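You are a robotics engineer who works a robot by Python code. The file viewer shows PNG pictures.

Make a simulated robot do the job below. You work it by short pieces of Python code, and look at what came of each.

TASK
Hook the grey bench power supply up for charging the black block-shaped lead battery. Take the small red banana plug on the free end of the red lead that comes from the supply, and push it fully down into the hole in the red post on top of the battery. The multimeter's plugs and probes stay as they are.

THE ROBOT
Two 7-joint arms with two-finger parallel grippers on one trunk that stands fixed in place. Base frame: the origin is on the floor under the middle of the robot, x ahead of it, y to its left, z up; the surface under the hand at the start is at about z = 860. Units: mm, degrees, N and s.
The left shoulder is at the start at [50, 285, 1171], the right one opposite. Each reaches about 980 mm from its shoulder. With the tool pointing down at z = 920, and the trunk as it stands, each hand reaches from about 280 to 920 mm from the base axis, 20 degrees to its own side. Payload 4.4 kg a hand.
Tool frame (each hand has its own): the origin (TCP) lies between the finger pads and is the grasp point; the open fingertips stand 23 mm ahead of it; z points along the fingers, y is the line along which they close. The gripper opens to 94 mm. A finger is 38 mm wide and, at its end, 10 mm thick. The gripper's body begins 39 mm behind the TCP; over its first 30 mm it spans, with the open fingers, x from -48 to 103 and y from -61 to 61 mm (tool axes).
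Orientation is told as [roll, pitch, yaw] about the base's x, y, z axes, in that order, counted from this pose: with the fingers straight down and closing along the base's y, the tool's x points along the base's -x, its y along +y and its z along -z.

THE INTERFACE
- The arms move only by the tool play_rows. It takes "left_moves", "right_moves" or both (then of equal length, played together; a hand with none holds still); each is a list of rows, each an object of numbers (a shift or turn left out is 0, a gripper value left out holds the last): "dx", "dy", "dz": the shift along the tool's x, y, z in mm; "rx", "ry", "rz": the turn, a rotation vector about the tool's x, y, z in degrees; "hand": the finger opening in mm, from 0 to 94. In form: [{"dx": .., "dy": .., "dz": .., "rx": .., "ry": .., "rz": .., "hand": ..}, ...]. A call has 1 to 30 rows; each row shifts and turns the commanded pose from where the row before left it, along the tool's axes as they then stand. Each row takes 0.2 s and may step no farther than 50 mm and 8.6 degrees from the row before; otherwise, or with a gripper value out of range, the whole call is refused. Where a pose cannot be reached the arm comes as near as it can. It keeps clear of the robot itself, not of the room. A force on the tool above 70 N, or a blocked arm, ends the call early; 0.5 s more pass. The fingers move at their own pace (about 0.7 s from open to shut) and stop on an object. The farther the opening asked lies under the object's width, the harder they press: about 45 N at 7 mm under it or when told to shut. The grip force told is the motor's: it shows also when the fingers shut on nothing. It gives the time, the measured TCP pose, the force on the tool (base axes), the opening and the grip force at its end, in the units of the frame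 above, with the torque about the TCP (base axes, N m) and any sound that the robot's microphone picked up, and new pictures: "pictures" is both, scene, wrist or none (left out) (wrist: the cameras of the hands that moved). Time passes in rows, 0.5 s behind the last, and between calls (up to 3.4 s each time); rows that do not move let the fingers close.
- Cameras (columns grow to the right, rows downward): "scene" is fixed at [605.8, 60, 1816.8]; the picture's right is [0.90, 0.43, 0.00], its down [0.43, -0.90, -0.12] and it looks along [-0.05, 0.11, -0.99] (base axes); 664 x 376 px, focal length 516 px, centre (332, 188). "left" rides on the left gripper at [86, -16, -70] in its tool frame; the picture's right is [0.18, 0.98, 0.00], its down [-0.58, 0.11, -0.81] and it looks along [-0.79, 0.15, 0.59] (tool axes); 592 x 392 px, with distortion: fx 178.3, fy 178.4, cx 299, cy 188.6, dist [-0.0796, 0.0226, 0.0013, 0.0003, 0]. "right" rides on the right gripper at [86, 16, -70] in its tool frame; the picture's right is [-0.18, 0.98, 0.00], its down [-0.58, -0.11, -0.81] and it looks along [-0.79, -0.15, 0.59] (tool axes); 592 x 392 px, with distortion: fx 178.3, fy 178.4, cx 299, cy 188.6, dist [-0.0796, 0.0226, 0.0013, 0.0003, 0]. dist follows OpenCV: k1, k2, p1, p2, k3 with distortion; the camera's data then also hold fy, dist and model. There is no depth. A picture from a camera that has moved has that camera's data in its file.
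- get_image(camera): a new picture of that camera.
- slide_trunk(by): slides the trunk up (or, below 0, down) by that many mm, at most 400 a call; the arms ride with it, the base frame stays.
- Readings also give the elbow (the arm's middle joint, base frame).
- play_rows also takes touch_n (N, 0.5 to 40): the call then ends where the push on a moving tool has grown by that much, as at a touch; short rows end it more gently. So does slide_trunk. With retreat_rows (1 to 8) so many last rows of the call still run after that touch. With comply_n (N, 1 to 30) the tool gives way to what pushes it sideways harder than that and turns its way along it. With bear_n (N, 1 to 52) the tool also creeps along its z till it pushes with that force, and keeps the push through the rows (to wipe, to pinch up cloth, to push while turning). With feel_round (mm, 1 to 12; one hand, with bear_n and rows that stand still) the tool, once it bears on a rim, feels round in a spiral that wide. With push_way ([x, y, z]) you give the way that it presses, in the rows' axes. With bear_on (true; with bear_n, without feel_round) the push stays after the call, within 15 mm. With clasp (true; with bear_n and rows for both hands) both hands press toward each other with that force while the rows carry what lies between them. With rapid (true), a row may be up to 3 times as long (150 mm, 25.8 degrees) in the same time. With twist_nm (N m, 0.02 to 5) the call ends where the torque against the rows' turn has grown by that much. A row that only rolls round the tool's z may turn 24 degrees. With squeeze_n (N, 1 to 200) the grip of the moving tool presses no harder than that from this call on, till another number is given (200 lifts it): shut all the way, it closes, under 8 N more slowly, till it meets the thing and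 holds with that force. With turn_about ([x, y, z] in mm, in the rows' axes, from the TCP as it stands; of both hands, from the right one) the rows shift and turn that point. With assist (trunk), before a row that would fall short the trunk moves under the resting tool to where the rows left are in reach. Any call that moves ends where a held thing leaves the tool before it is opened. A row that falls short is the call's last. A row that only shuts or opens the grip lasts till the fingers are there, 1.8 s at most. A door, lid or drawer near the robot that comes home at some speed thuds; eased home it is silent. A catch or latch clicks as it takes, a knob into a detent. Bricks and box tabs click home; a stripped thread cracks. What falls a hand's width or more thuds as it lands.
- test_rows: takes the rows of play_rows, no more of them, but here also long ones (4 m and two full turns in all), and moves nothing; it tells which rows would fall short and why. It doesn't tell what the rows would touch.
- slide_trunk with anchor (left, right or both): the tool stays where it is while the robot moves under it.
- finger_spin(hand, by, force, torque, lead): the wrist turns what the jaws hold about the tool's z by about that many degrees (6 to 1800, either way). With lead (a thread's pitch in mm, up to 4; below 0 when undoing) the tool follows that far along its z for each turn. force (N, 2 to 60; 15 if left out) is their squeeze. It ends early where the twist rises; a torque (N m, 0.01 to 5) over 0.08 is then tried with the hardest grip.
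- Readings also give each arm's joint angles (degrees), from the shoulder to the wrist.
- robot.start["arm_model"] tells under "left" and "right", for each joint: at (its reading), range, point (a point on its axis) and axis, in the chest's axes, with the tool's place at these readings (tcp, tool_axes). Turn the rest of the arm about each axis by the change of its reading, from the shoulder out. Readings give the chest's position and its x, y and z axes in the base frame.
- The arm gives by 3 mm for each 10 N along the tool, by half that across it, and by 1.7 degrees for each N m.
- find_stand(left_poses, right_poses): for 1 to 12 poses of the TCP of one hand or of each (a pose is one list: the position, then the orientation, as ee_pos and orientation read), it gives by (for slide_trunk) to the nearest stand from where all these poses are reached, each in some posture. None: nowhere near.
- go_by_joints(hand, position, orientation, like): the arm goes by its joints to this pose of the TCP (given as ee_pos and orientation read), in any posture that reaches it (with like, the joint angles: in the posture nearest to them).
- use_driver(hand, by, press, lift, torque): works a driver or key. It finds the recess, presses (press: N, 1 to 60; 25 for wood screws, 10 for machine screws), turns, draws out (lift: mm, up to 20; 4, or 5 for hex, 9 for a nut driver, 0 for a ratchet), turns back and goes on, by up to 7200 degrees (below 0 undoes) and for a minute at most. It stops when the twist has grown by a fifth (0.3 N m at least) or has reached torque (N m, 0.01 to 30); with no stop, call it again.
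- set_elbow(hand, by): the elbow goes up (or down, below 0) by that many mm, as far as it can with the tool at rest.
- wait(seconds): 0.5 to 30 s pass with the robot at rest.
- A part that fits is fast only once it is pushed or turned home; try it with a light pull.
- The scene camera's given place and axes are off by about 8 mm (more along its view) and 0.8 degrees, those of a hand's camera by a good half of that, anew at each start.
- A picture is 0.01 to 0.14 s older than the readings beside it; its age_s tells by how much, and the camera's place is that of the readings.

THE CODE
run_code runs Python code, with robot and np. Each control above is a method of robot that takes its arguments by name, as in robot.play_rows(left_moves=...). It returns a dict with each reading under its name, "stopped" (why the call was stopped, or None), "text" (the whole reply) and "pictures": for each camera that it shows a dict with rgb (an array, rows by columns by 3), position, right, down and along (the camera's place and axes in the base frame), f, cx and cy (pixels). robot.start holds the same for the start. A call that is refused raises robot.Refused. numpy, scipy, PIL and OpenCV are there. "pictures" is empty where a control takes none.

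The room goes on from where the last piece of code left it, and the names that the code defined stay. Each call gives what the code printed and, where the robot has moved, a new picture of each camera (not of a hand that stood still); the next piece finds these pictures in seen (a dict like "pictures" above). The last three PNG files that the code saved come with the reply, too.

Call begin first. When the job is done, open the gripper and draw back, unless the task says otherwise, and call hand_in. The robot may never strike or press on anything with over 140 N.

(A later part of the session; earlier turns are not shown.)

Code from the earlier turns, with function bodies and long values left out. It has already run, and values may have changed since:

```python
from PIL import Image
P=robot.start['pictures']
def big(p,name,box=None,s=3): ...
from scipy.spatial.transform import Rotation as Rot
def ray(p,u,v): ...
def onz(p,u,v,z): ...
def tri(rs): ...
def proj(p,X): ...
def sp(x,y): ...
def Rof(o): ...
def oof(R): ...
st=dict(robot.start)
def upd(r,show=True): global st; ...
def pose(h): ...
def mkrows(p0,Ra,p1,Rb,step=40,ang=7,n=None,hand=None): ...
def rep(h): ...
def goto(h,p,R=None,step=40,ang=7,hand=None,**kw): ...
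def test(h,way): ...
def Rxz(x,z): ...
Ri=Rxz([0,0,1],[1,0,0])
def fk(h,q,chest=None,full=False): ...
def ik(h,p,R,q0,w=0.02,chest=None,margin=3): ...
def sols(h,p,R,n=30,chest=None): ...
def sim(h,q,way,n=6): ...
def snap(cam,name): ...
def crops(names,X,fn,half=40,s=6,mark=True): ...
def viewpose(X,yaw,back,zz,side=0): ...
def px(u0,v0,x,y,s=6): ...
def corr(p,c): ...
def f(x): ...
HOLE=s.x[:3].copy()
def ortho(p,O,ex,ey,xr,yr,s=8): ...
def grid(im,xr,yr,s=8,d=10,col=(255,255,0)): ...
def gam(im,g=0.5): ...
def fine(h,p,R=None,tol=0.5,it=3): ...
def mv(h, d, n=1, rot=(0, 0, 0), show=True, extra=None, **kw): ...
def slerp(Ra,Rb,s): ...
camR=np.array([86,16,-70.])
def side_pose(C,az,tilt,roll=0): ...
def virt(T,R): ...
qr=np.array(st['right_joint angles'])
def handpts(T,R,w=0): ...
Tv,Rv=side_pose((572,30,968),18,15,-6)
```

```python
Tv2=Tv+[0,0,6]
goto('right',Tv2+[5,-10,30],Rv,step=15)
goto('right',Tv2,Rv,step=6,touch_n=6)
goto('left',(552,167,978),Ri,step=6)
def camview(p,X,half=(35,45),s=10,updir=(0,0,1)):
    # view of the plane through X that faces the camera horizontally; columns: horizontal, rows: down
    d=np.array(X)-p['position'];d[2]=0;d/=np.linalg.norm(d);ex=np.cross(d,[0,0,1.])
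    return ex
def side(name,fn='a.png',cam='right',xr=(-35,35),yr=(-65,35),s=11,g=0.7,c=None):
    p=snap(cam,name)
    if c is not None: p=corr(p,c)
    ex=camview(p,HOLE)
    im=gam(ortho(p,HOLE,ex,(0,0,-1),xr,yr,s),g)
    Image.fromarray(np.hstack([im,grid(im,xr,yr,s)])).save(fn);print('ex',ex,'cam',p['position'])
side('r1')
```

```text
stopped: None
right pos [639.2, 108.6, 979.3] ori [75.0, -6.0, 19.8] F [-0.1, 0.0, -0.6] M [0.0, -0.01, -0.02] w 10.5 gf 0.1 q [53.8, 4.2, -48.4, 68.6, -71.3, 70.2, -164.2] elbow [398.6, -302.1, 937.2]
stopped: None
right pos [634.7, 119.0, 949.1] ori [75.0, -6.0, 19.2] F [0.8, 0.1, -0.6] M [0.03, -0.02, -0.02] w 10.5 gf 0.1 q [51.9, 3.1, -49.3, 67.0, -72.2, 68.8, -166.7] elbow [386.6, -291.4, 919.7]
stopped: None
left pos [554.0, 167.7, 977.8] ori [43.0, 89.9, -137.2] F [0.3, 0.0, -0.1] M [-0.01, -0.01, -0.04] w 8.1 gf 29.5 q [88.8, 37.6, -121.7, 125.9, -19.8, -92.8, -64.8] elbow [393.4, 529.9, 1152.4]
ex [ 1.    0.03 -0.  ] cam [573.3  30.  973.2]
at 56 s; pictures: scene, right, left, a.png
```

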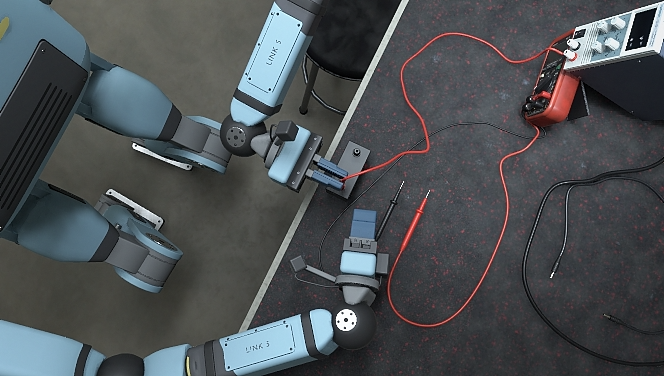

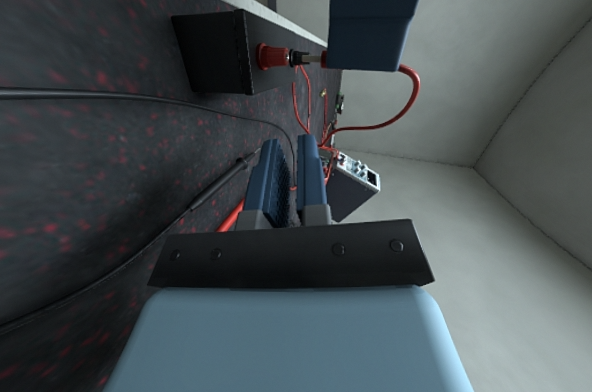

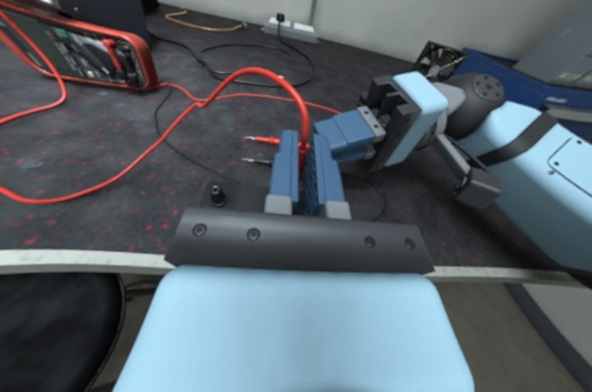

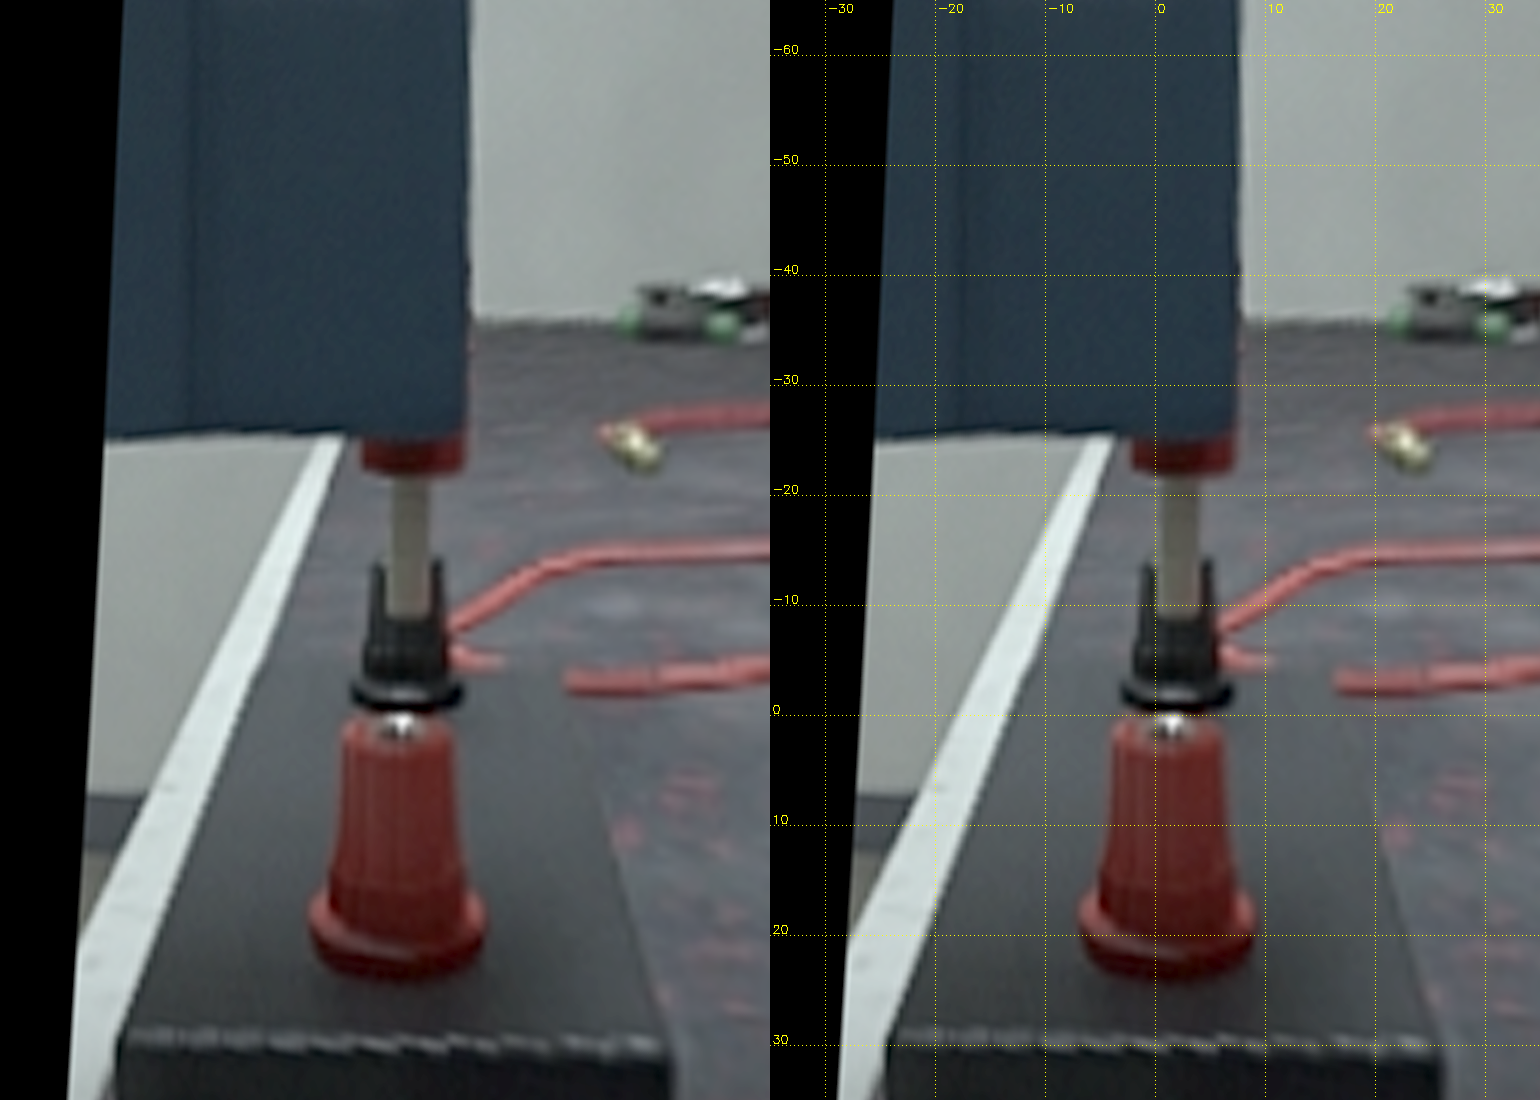

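```python
def orbit(a,dz=0):
    D=Rot.from_euler('z',a,degrees=True).as_matrix();return HOLE+D@(Tv2-HOLE)+[0,0,dz],D@Rv
test('right',[orbit(15,4),orbit(30,8)])
goto('right',*orbit(15,4),step=8,ang=4,touch_n=6)
goto('right',*orbit(30,8),step=8,ang=4,touch_n=6)
rep('left')
side('r2')
```

```text
right hand would fall short: row 1, 2 (row 1: joint 7 at its end (1 is at the shoulder); short by 7.0 mm and 4.0 degrees; another posture of the arm reaches the last pose; with assist the robot looks for a place from which the rows are in reach)
stopped: None
right pos [642.8, 133.4, 951.6] ori [74.8, -5.7, 30.2] F [-0.2, -0.4, 0.0] M [0.01, 0.01, -0.02] w 10.5 gf 0.1 q [50.1, -10.5, -29.0, 54.8, -89.1, 91.6, -172.5] elbow [373.9, -195.3, 920.9]
stopped: None
right pos [642.8, 133.5, 951.4] ori [74.8, -5.7, 30.1] F [-0.7, 0.0, 0.2] M [0.0, 0.01, -0.03] w 10.5 gf 0.1 q [50.1, -10.5, -29.1, 54.9, -89.1, 91.6, -172.4] elbow [373.9, -195.3, 920.9]
left pos [554.1, 167.7, 977.5] ori [30.1, 89.8, -150.1] F [0.3, -0.5, 0.6] M [0.0, 0.04, 0.0] w 8.1 gf 29.5 q [88.8, 37.6, -121.6, 125.9, -19.7, -92.8, -64.8] elbow [390.9, 525.8, 1153.0]
ex [ 0.98  0.21 -0.  ] cam [597.4  35.  975.7]
at 57 s; pictures: scene, right, left, a.png
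```

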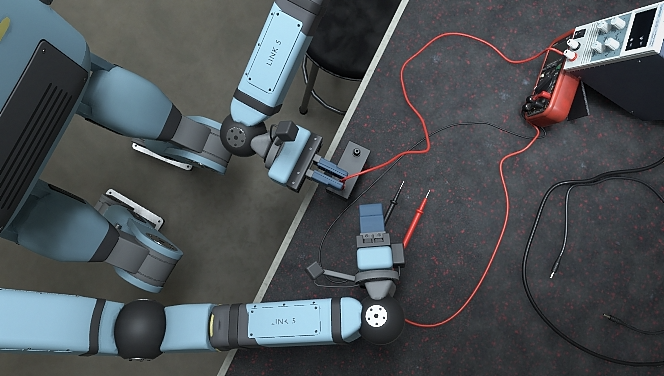

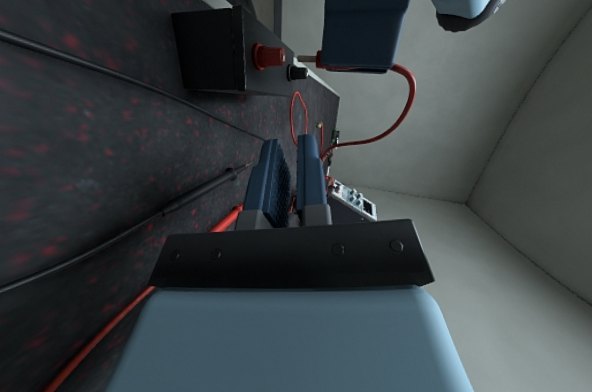

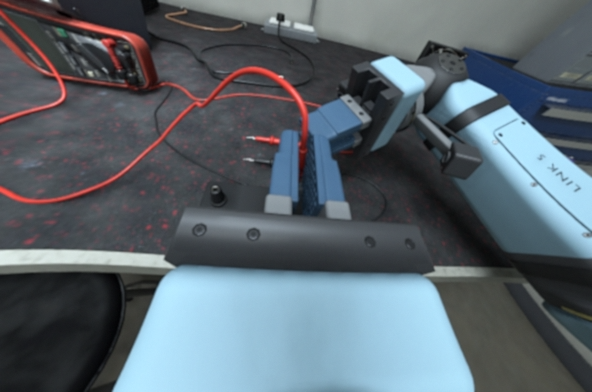

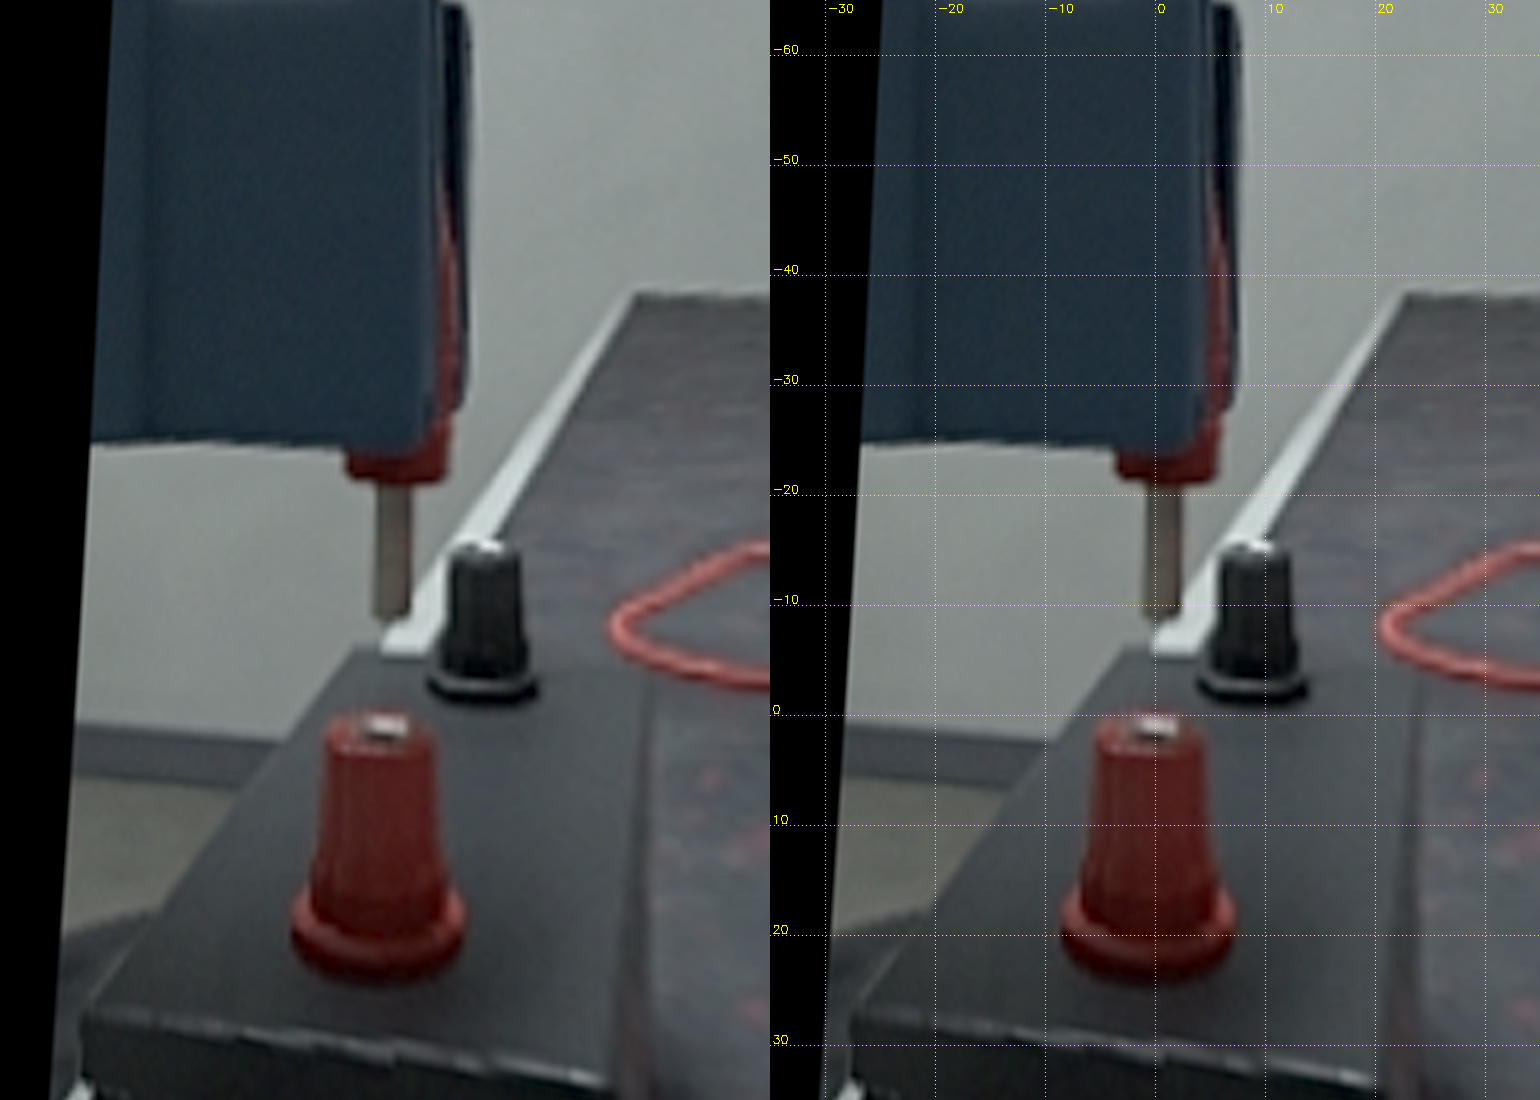

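```python
test('right',[orbit(0,6),orbit(-14,4),orbit(-28,2)])
goto('right',*orbit(0,6),step=8,ang=4,touch_n=6)
print(orbit(0,6)[0])
if np.linalg.norm(pose('right')[0]-orbit(0,6)[0])<5:
    goto('right',*orbit(-14,4),step=8,ang=4,touch_n=6)
    goto('right',*orbit(-28,2),step=8,ang=4,touch_n=6)
rep('left')
side('r3')
```

```text
every row is in reach
stopped: None
right pos [634.5, 119.3, 955.3] ori [74.9, -5.6, 19.6] F [0.7, 0.2, -0.3] M [0.04, 0.03, 0.0] w 10.5 gf 0.0 q [43.7, -7.8, -27.7, 67.4, -93.9, 83.8, -163.8] elbow [347.1, -221.0, 883.9]
[634.59 119.55 955.2 ]
stopped: None
right pos [621.1, 105.8, 954.2] ori [74.8, -6.0, 5.6] F [-0.4, 0.8, 0.2] M [0.05, -0.04, 0.03] w 10.5 gf 0.1 q [36.7, -4.7, -28.1, 80.6, -102.1, 72.7, -153.6] elbow [311.2, -241.8, 845.0]
stopped: None
right pos [606.6, 93.7, 949.7] ori [75.1, -5.6, -8.5] F [0.1, -1.6, -0.4] M [0.0, 0.02, 0.01] w 10.5 gf 0.1 q [29.6, -3.4, -28.3, 91.6, -114.8, 63.4, -142.0] elbow [270.7, -251.2, 815.7]
left pos [554.2, 167.5, 977.6] ori [31.3, 89.8, -148.9] F [-0.1, 0.1, -0.4] M [0.0, 0.01, -0.01] w 8.1 gf 29.7 q [88.9, 37.6, -121.6, 125.9, -19.7, -92.7, -64.9] elbow [390.9, 525.8, 1153.0]
ex [ 0.9  -0.45  0.  ] cam [509.   44.7 975.4]
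at 61 s; pictures: scene, right, a.png
```

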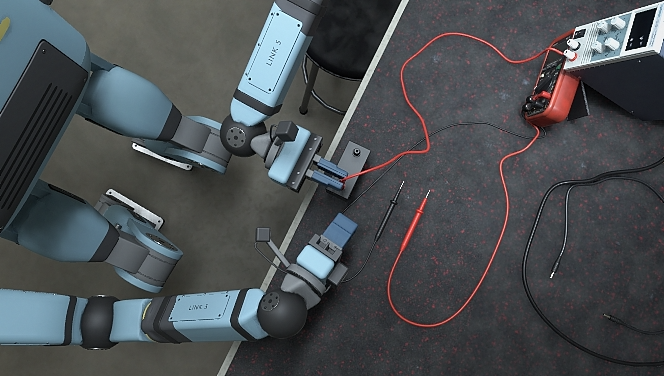

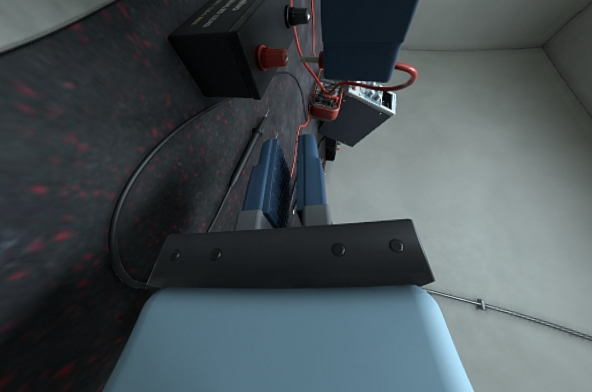

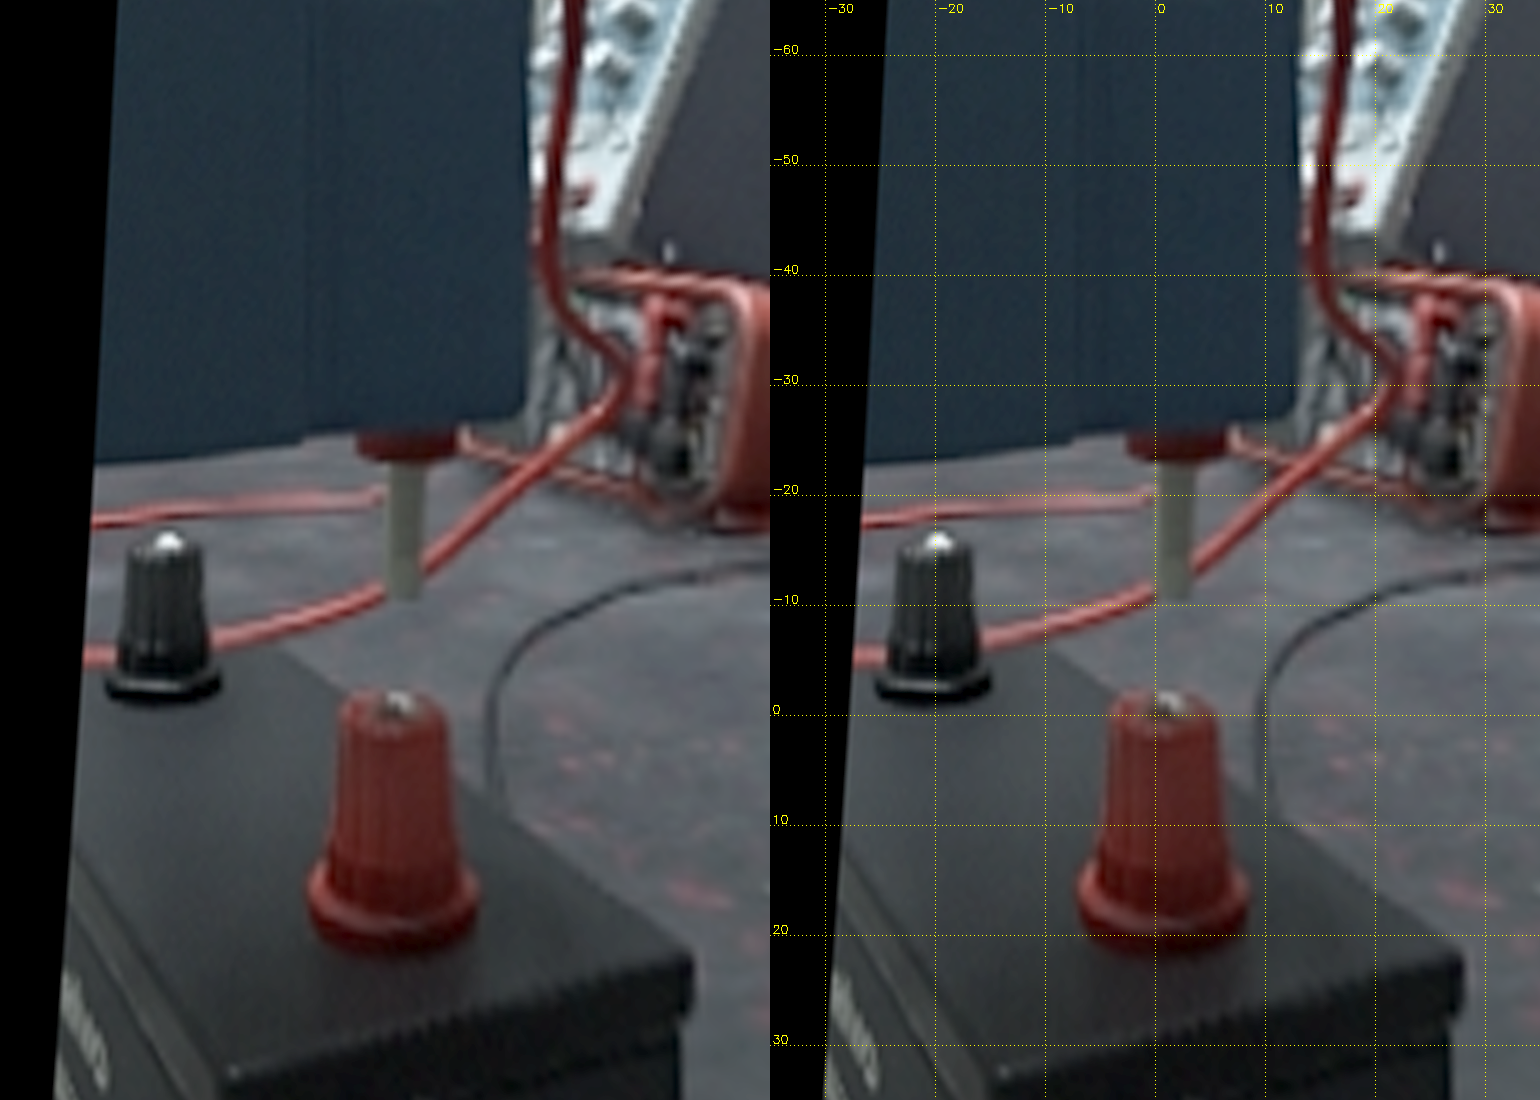

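```python
r=upd(robot.set_elbow(hand='right',by=100));rep('right')
goto('right',*orbit(-14,2),step=8,ang=4,touch_n=6)
goto('right',*orbit(-2,0),step=8,ang=4,touch_n=6)
rep('left')
mv('left',(-1,0,-6.5),6,extra=[{},{}])
side('r4',xr=(-20,20),yr=(-35,25),s=18)
```

```text
stopped: None
right pos [606.7, 94.0, 950.1] ori [75.1, -5.6, -8.5] F [-1.0, -0.4, -1.1] M [0.0, 0.02, -0.01] w 10.5 gf 0.2 q [49.0, 16.7, -59.8, 91.6, -93.0, 35.0, -132.8] elbow [362.7, -388.6, 912.4]
stopped: None
right pos [619.1, 105.9, 951.1] ori [74.9, -5.9, 5.7] F [0.2, -0.7, -0.6] M [0.01, -0.01, 0.01] w 10.5 gf 0.1 q [50.8, 11.4, -56.0, 80.9, -76.0, 49.9, -153.8] elbow [381.6, -350.2, 917.6]
stopped: None
right pos [633.2, 116.9, 948.7] ori [75.0, -5.8, 17.6] F [1.0, 1.1, -0.6] M [0.02, -0.01, 0.01] w 10.5 gf 0.0 q [53.7, 6.1, -54.3, 69.2, -67.9, 64.0, -166.1] elbow [393.2, -312.7, 932.7]
left pos [554.1, 167.5, 977.6] ori [29.3, 89.8, -150.9] F [-0.4, 0.7, -0.1] M [-0.04, -0.02, -0.01] w 8.1 gf 29.8 q [88.8, 37.6, -121.6, 125.9, -19.7, -92.7, -64.9] elbow [390.9, 525.8, 1153.0]
stopped: None
left pos [551.6, 166.8, 970.4] ori [28.2, 89.9, -151.9] F [0.2, 0.6, -0.6] M [0.01, 0.02, 0.0] w 8.1 gf 29.6 q [88.1, 37.3, -121.8, 125.5, -20.4, -93.0, -64.6] elbow [394.6, 523.0, 1147.4]
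ex [ 1.   -0.02  0.  ] cam [567.5  28.6 974.9]
at 67 s; pictures: scene, right, left, a.png
```

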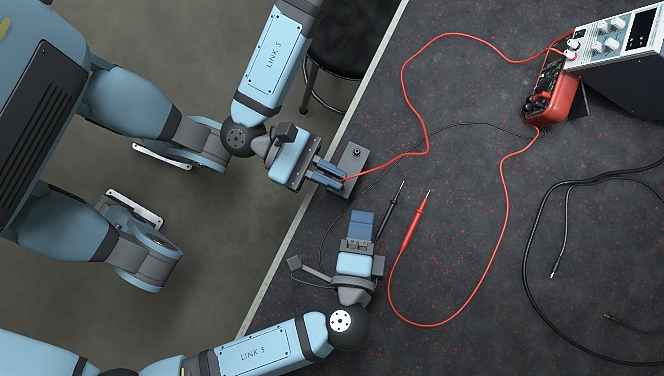

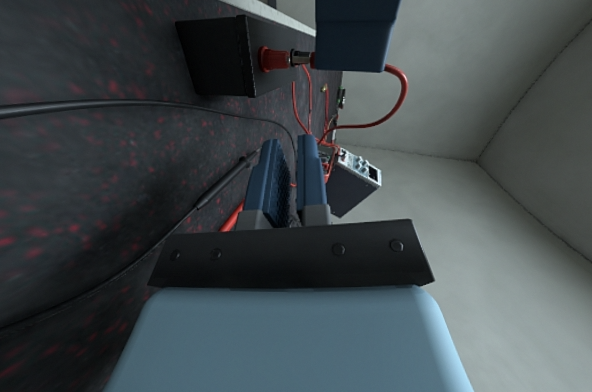

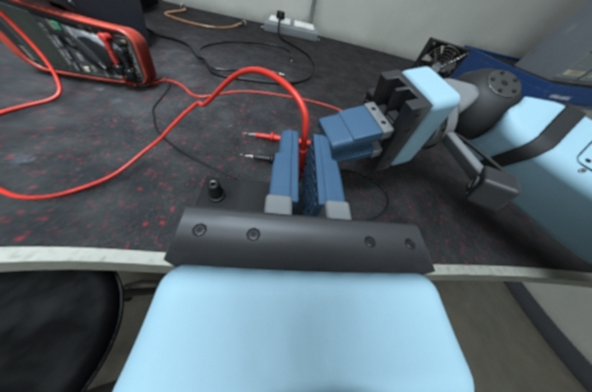

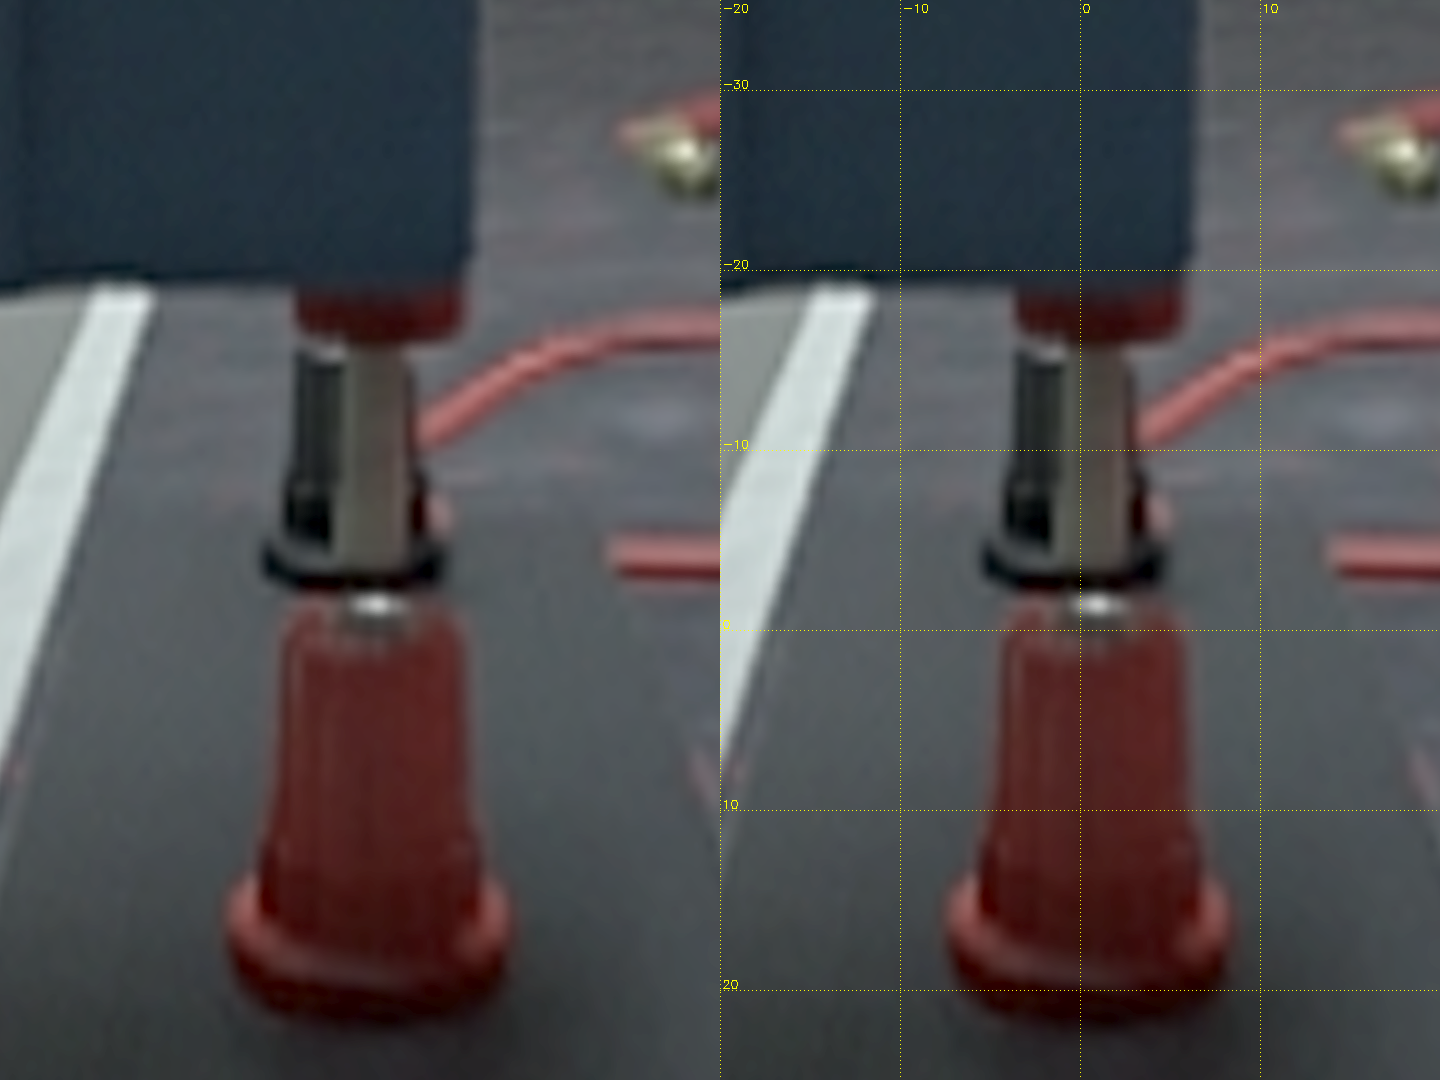

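```python
r=mv('left',(0,0,-8),12,touch_n=4)
print([l for l in r['text'].split('\n') if 'sound' in l or 'heard' in l])
r=upd(robot.wait(seconds=1));rep('left')
side('r5',xr=(-20,20),yr=(-35,25),s=18)
```

```text
stopped: None
left pos [551.9, 167.8, 964.9] ori [80.2, 90.0, -100.0] F [-1.5, -0.4, 2.8] M [-0.05, -0.03, -0.03] w 8.1 gf 29.7 q [87.3, 37.2, -122.1, 124.8, -21.2, -92.9, -64.1] elbow [394.7, 522.0, 1143.7]
[]
stopped: None
left pos [552.0, 167.8, 964.7] ori [68.3, 89.9, -112.0] F [-1.4, -1.6, 2.6] M [-0.04, -0.01, -0.01] w 8.1 gf 29.8 q [87.3, 37.2, -122.1, 124.9, -21.2, -92.9, -64.1] elbow [394.7, 522.0, 1143.7]
ex [ 1.   -0.02  0.  ] cam [567.2  28.6 975.1]
at 70 s; pictures: scene, left, a.png
```

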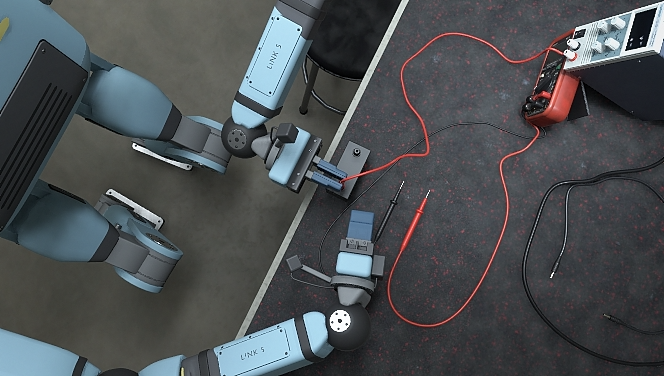

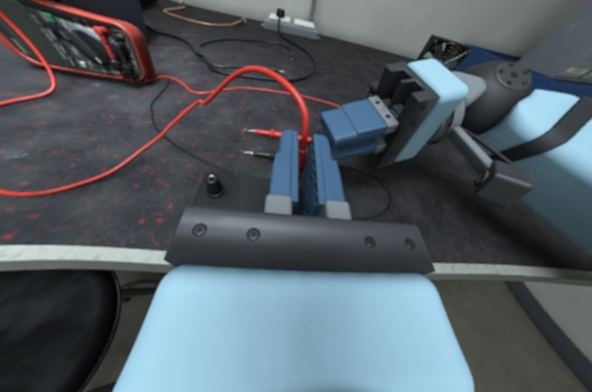

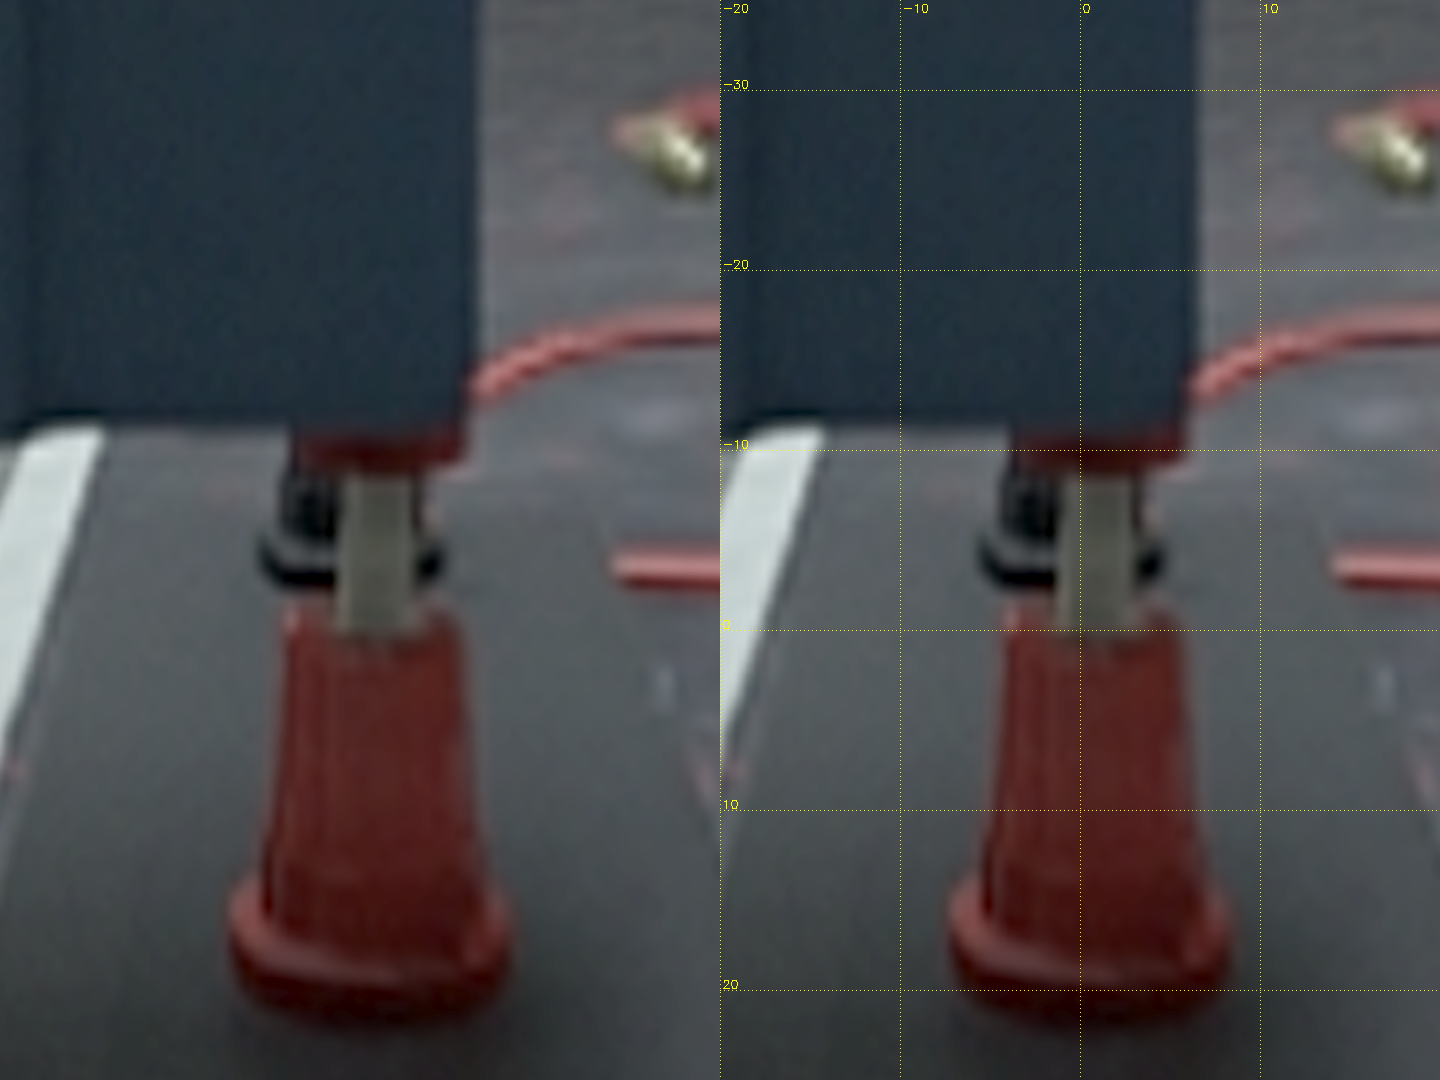

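```python
mv('left',(-0.3,-0.2,-0.5),2)
r=mv('left',(0,0,-6),10,touch_n=15)
r=upd(robot.wait(seconds=1));rep('left')
side('r6',xr=(-20,20),yr=(-35,25),s=18)
```

```text
stopped: None
left pos [551.9, 167.8, 964.7] ori [83.3, 89.9, -96.9] F [-0.7, 0.2, 2.6] M [-0.02, -0.08, 0.01] w 8.1 gf 29.4 q [87.3, 37.2, -122.1, 124.9, -21.2, -93.0, -64.1] elbow [394.7, 522.0, 1143.7]
stopped: None
left pos [552.1, 167.3, 957.4] ori [166.3, 89.8, -13.8] F [-1.4, -0.9, 8.6] M [-0.03, -0.09, -0.02] w 8.1 gf 29.6 q [86.7, 37.0, -122.3, 124.3, -22.1, -93.1, -63.9] elbow [392.6, 522.6, 1136.1]
stopped: None
left pos [552.1, 167.3, 957.3] ori [165.5, 89.7, -14.8] F [-1.5, 0.2, 8.8] M [0.02, -0.12, -0.01] w 8.1 gf 29.4 q [86.7, 37.0, -122.3, 124.3, -22.1, -93.2, -63.9] elbow [392.6, 522.6, 1136.1]
ex [ 1.   -0.03  0.  ] cam [565.2  29.8 974.7]
at 74 s; pictures: scene, left, a.png
```

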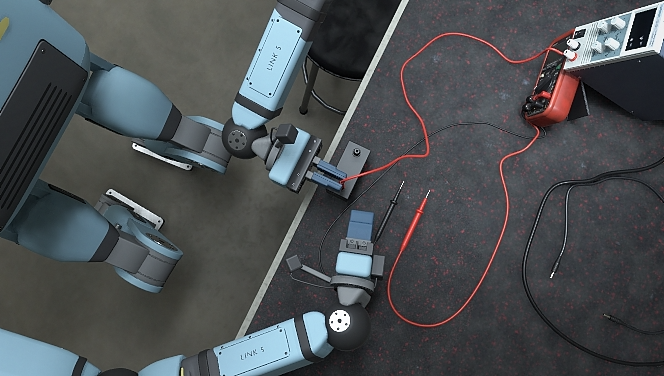

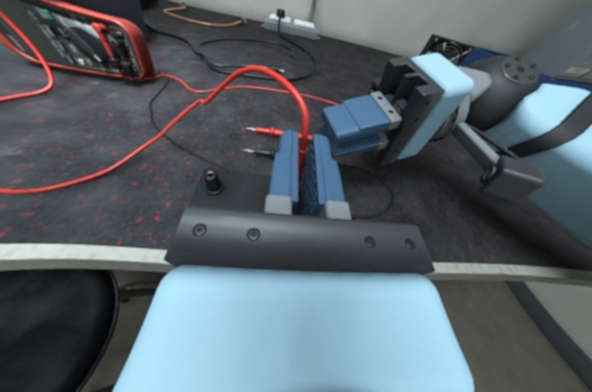

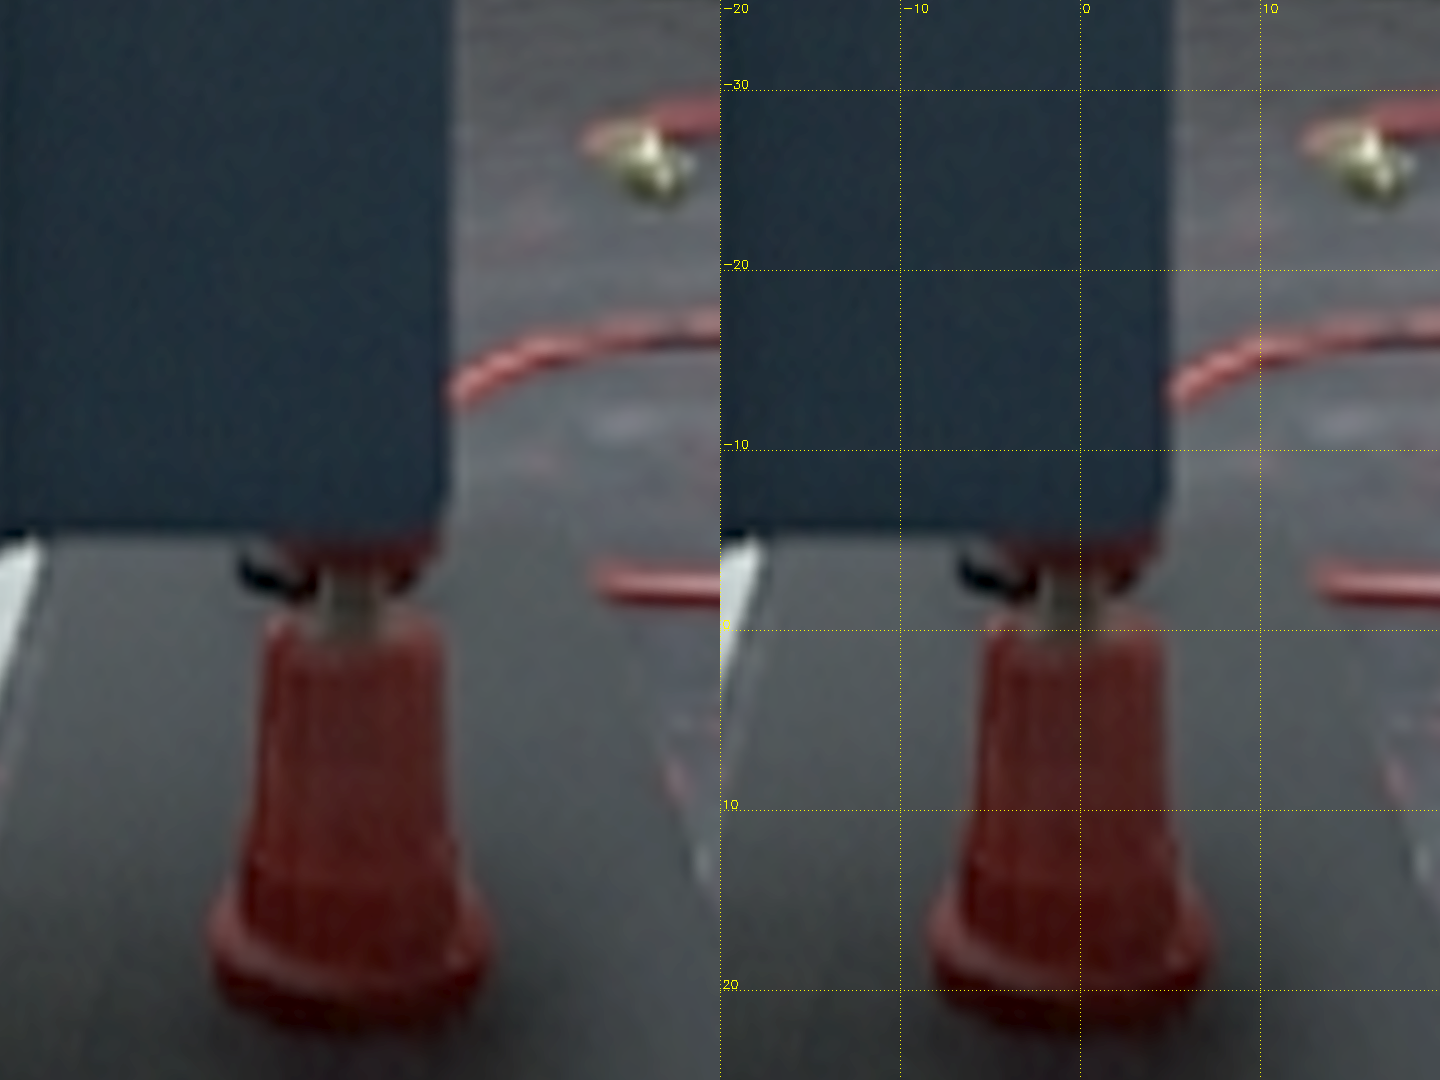

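```python
for i in range(6):
    r=mv('left',(-0.1 if i<2 else 0,0,-1.5),3,extra=[{},{},{}],show=False)
    print(i,st['left_ee_pos'],st['left_contact_force'],st['left_moment'],r['stopped'],[l for l in r['text'].split('\n') if 'sound' in l or 'heard' in l])
    if st['left_contact_force'][2]>23 or r['stopped']: break
side('r7',xr=(-20,20),yr=(-35,25),s=18)
```

```text
0 [551.9, 166.5, 957.3] [-1.2, -1.6, 7.6] [-0.04, -0.15, -0.03] None []
1 [551.4, 167.0, 955.2] [-1.6, 0.1, 6.9] [0.0, -0.08, 0.03] None ['heard: snap']
2 [551.3, 167.0, 954.7] [0.7, 1.1, 8.5] [0.04, -0.18, 0.03] None []
3 [550.8, 166.8, 953.3] [1.0, 1.3, 11.5] [0.04, -0.22, 0.01] None []
4 [550.6, 167.0, 953.1] [0.6, -0.7, 16.0] [-0.01, -0.29, -0.04] None []
5 [550.4, 166.8, 952.9] [0.7, 1.6, 21.2] [0.06, -0.41, 0.06] None []
ex [ 1.   -0.04  0.  ] cam [564.7  29.7 975.1]
at 82 s; pictures: scene, left, a.png
```

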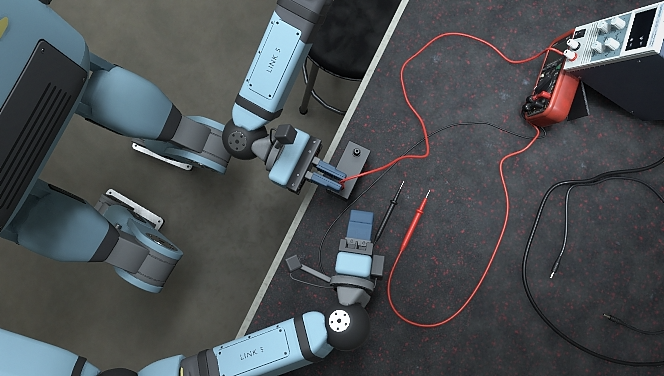

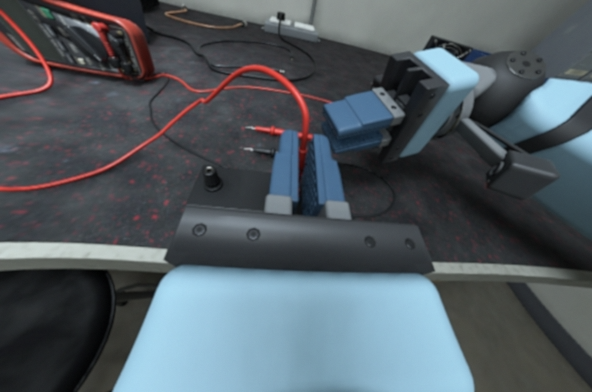

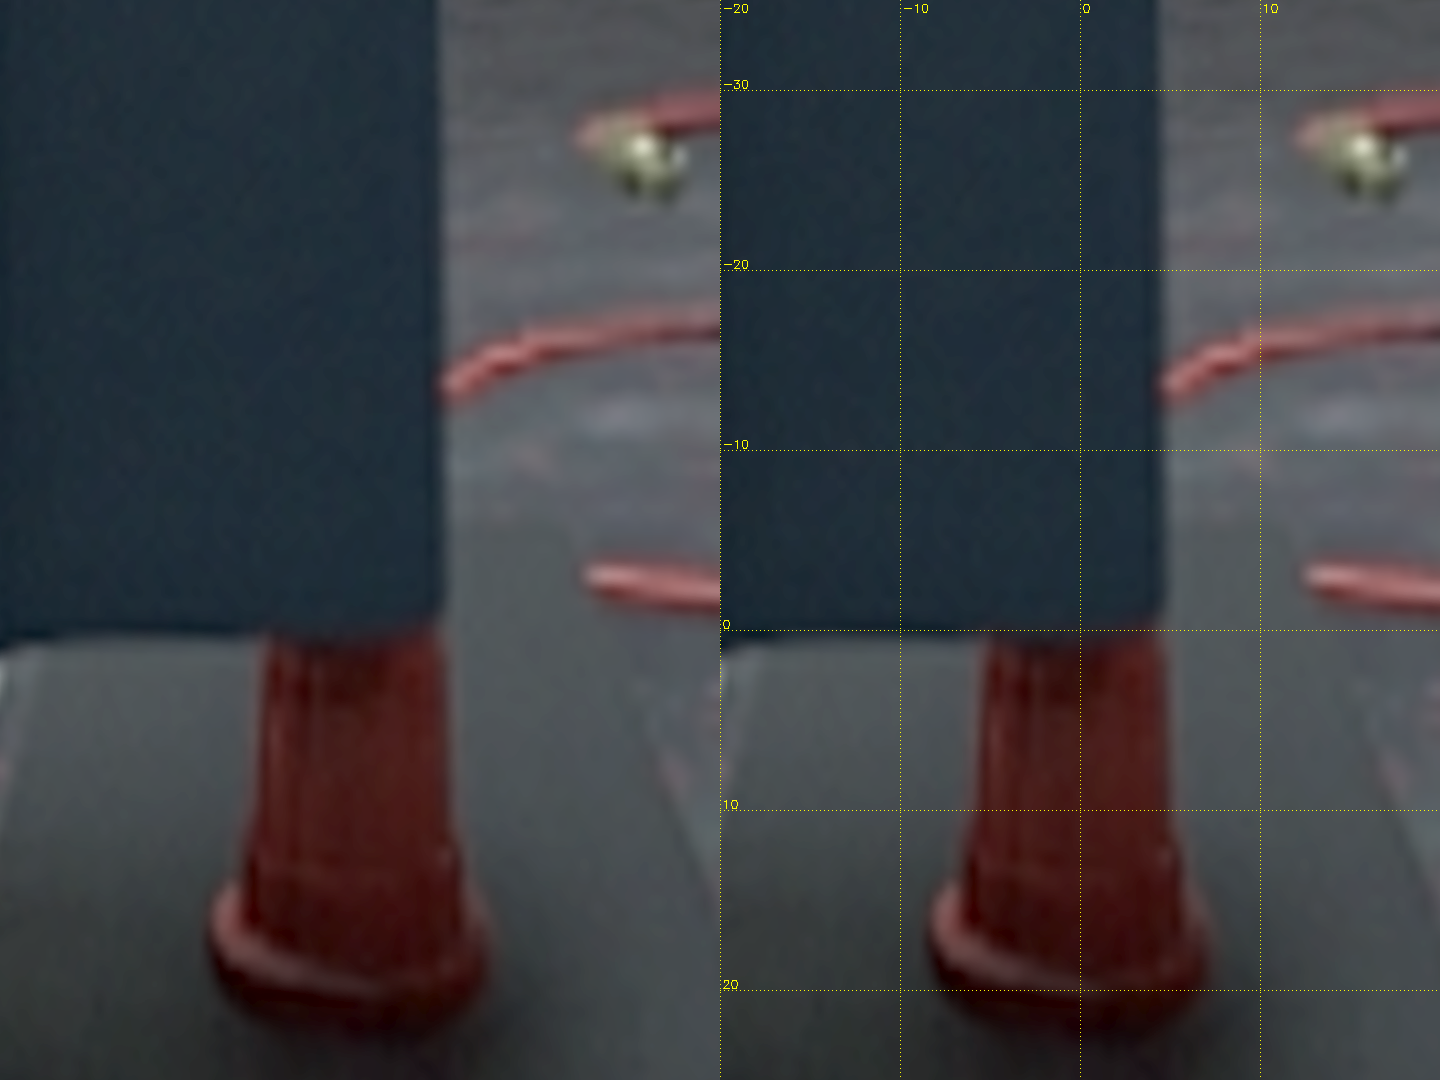

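```python
mv('left',(0,0,3.5),5,extra=[{},{},{}])
if st['left_contact_force'][2]>7: mv('left',(0,0,0.8),2,extra=[{},{},{}])
r=upd(robot.play_rows(left_moves=[{'hand':14},{},{'hand':30},{},{}]));rep('left')
print([l for l in r['text'].split('\n') if 'heard' in l])
side('r8',xr=(-20,20),yr=(-35,25),s=18)
```

```text
stopped: None
left pos [550.7, 166.8, 953.1] ori [176.4, 89.3, -3.8] F [0.7, 1.0, 12.6] M [0.02, -0.27, 0.03] w 8.1 gf 29.6 q [85.9, 36.8, -122.4, 123.8, -23.0, -93.5, -63.7] elbow [398.3, 521.3, 1134.7]
stopped: None
left pos [550.8, 166.8, 953.2] ori [173.9, 89.5, -6.3] F [0.2, 1.4, 9.7] M [0.03, -0.21, 0.0] w 8.1 gf 29.5 q [86.3, 36.6, -122.9, 123.8, -22.6, -93.5, -63.3] elbow [395.6, 522.5, 1139.5]
stopped: None
left pos [550.7, 166.9, 953.5] ori [176.7, 89.5, -3.2] F [-0.5, -0.1, -0.4] M [-0.02, -0.04, 0.02] w 30.1 gf 0.1 q [86.3, 36.6, -122.9, 123.9, -22.7, -93.7, -63.4] elbow [395.6, 522.5, 1139.5]
[]
ex [ 1.   -0.03  0.  ] cam [566.1  29.3 973.2]
at 87 s; pictures: scene, left, a.png
```

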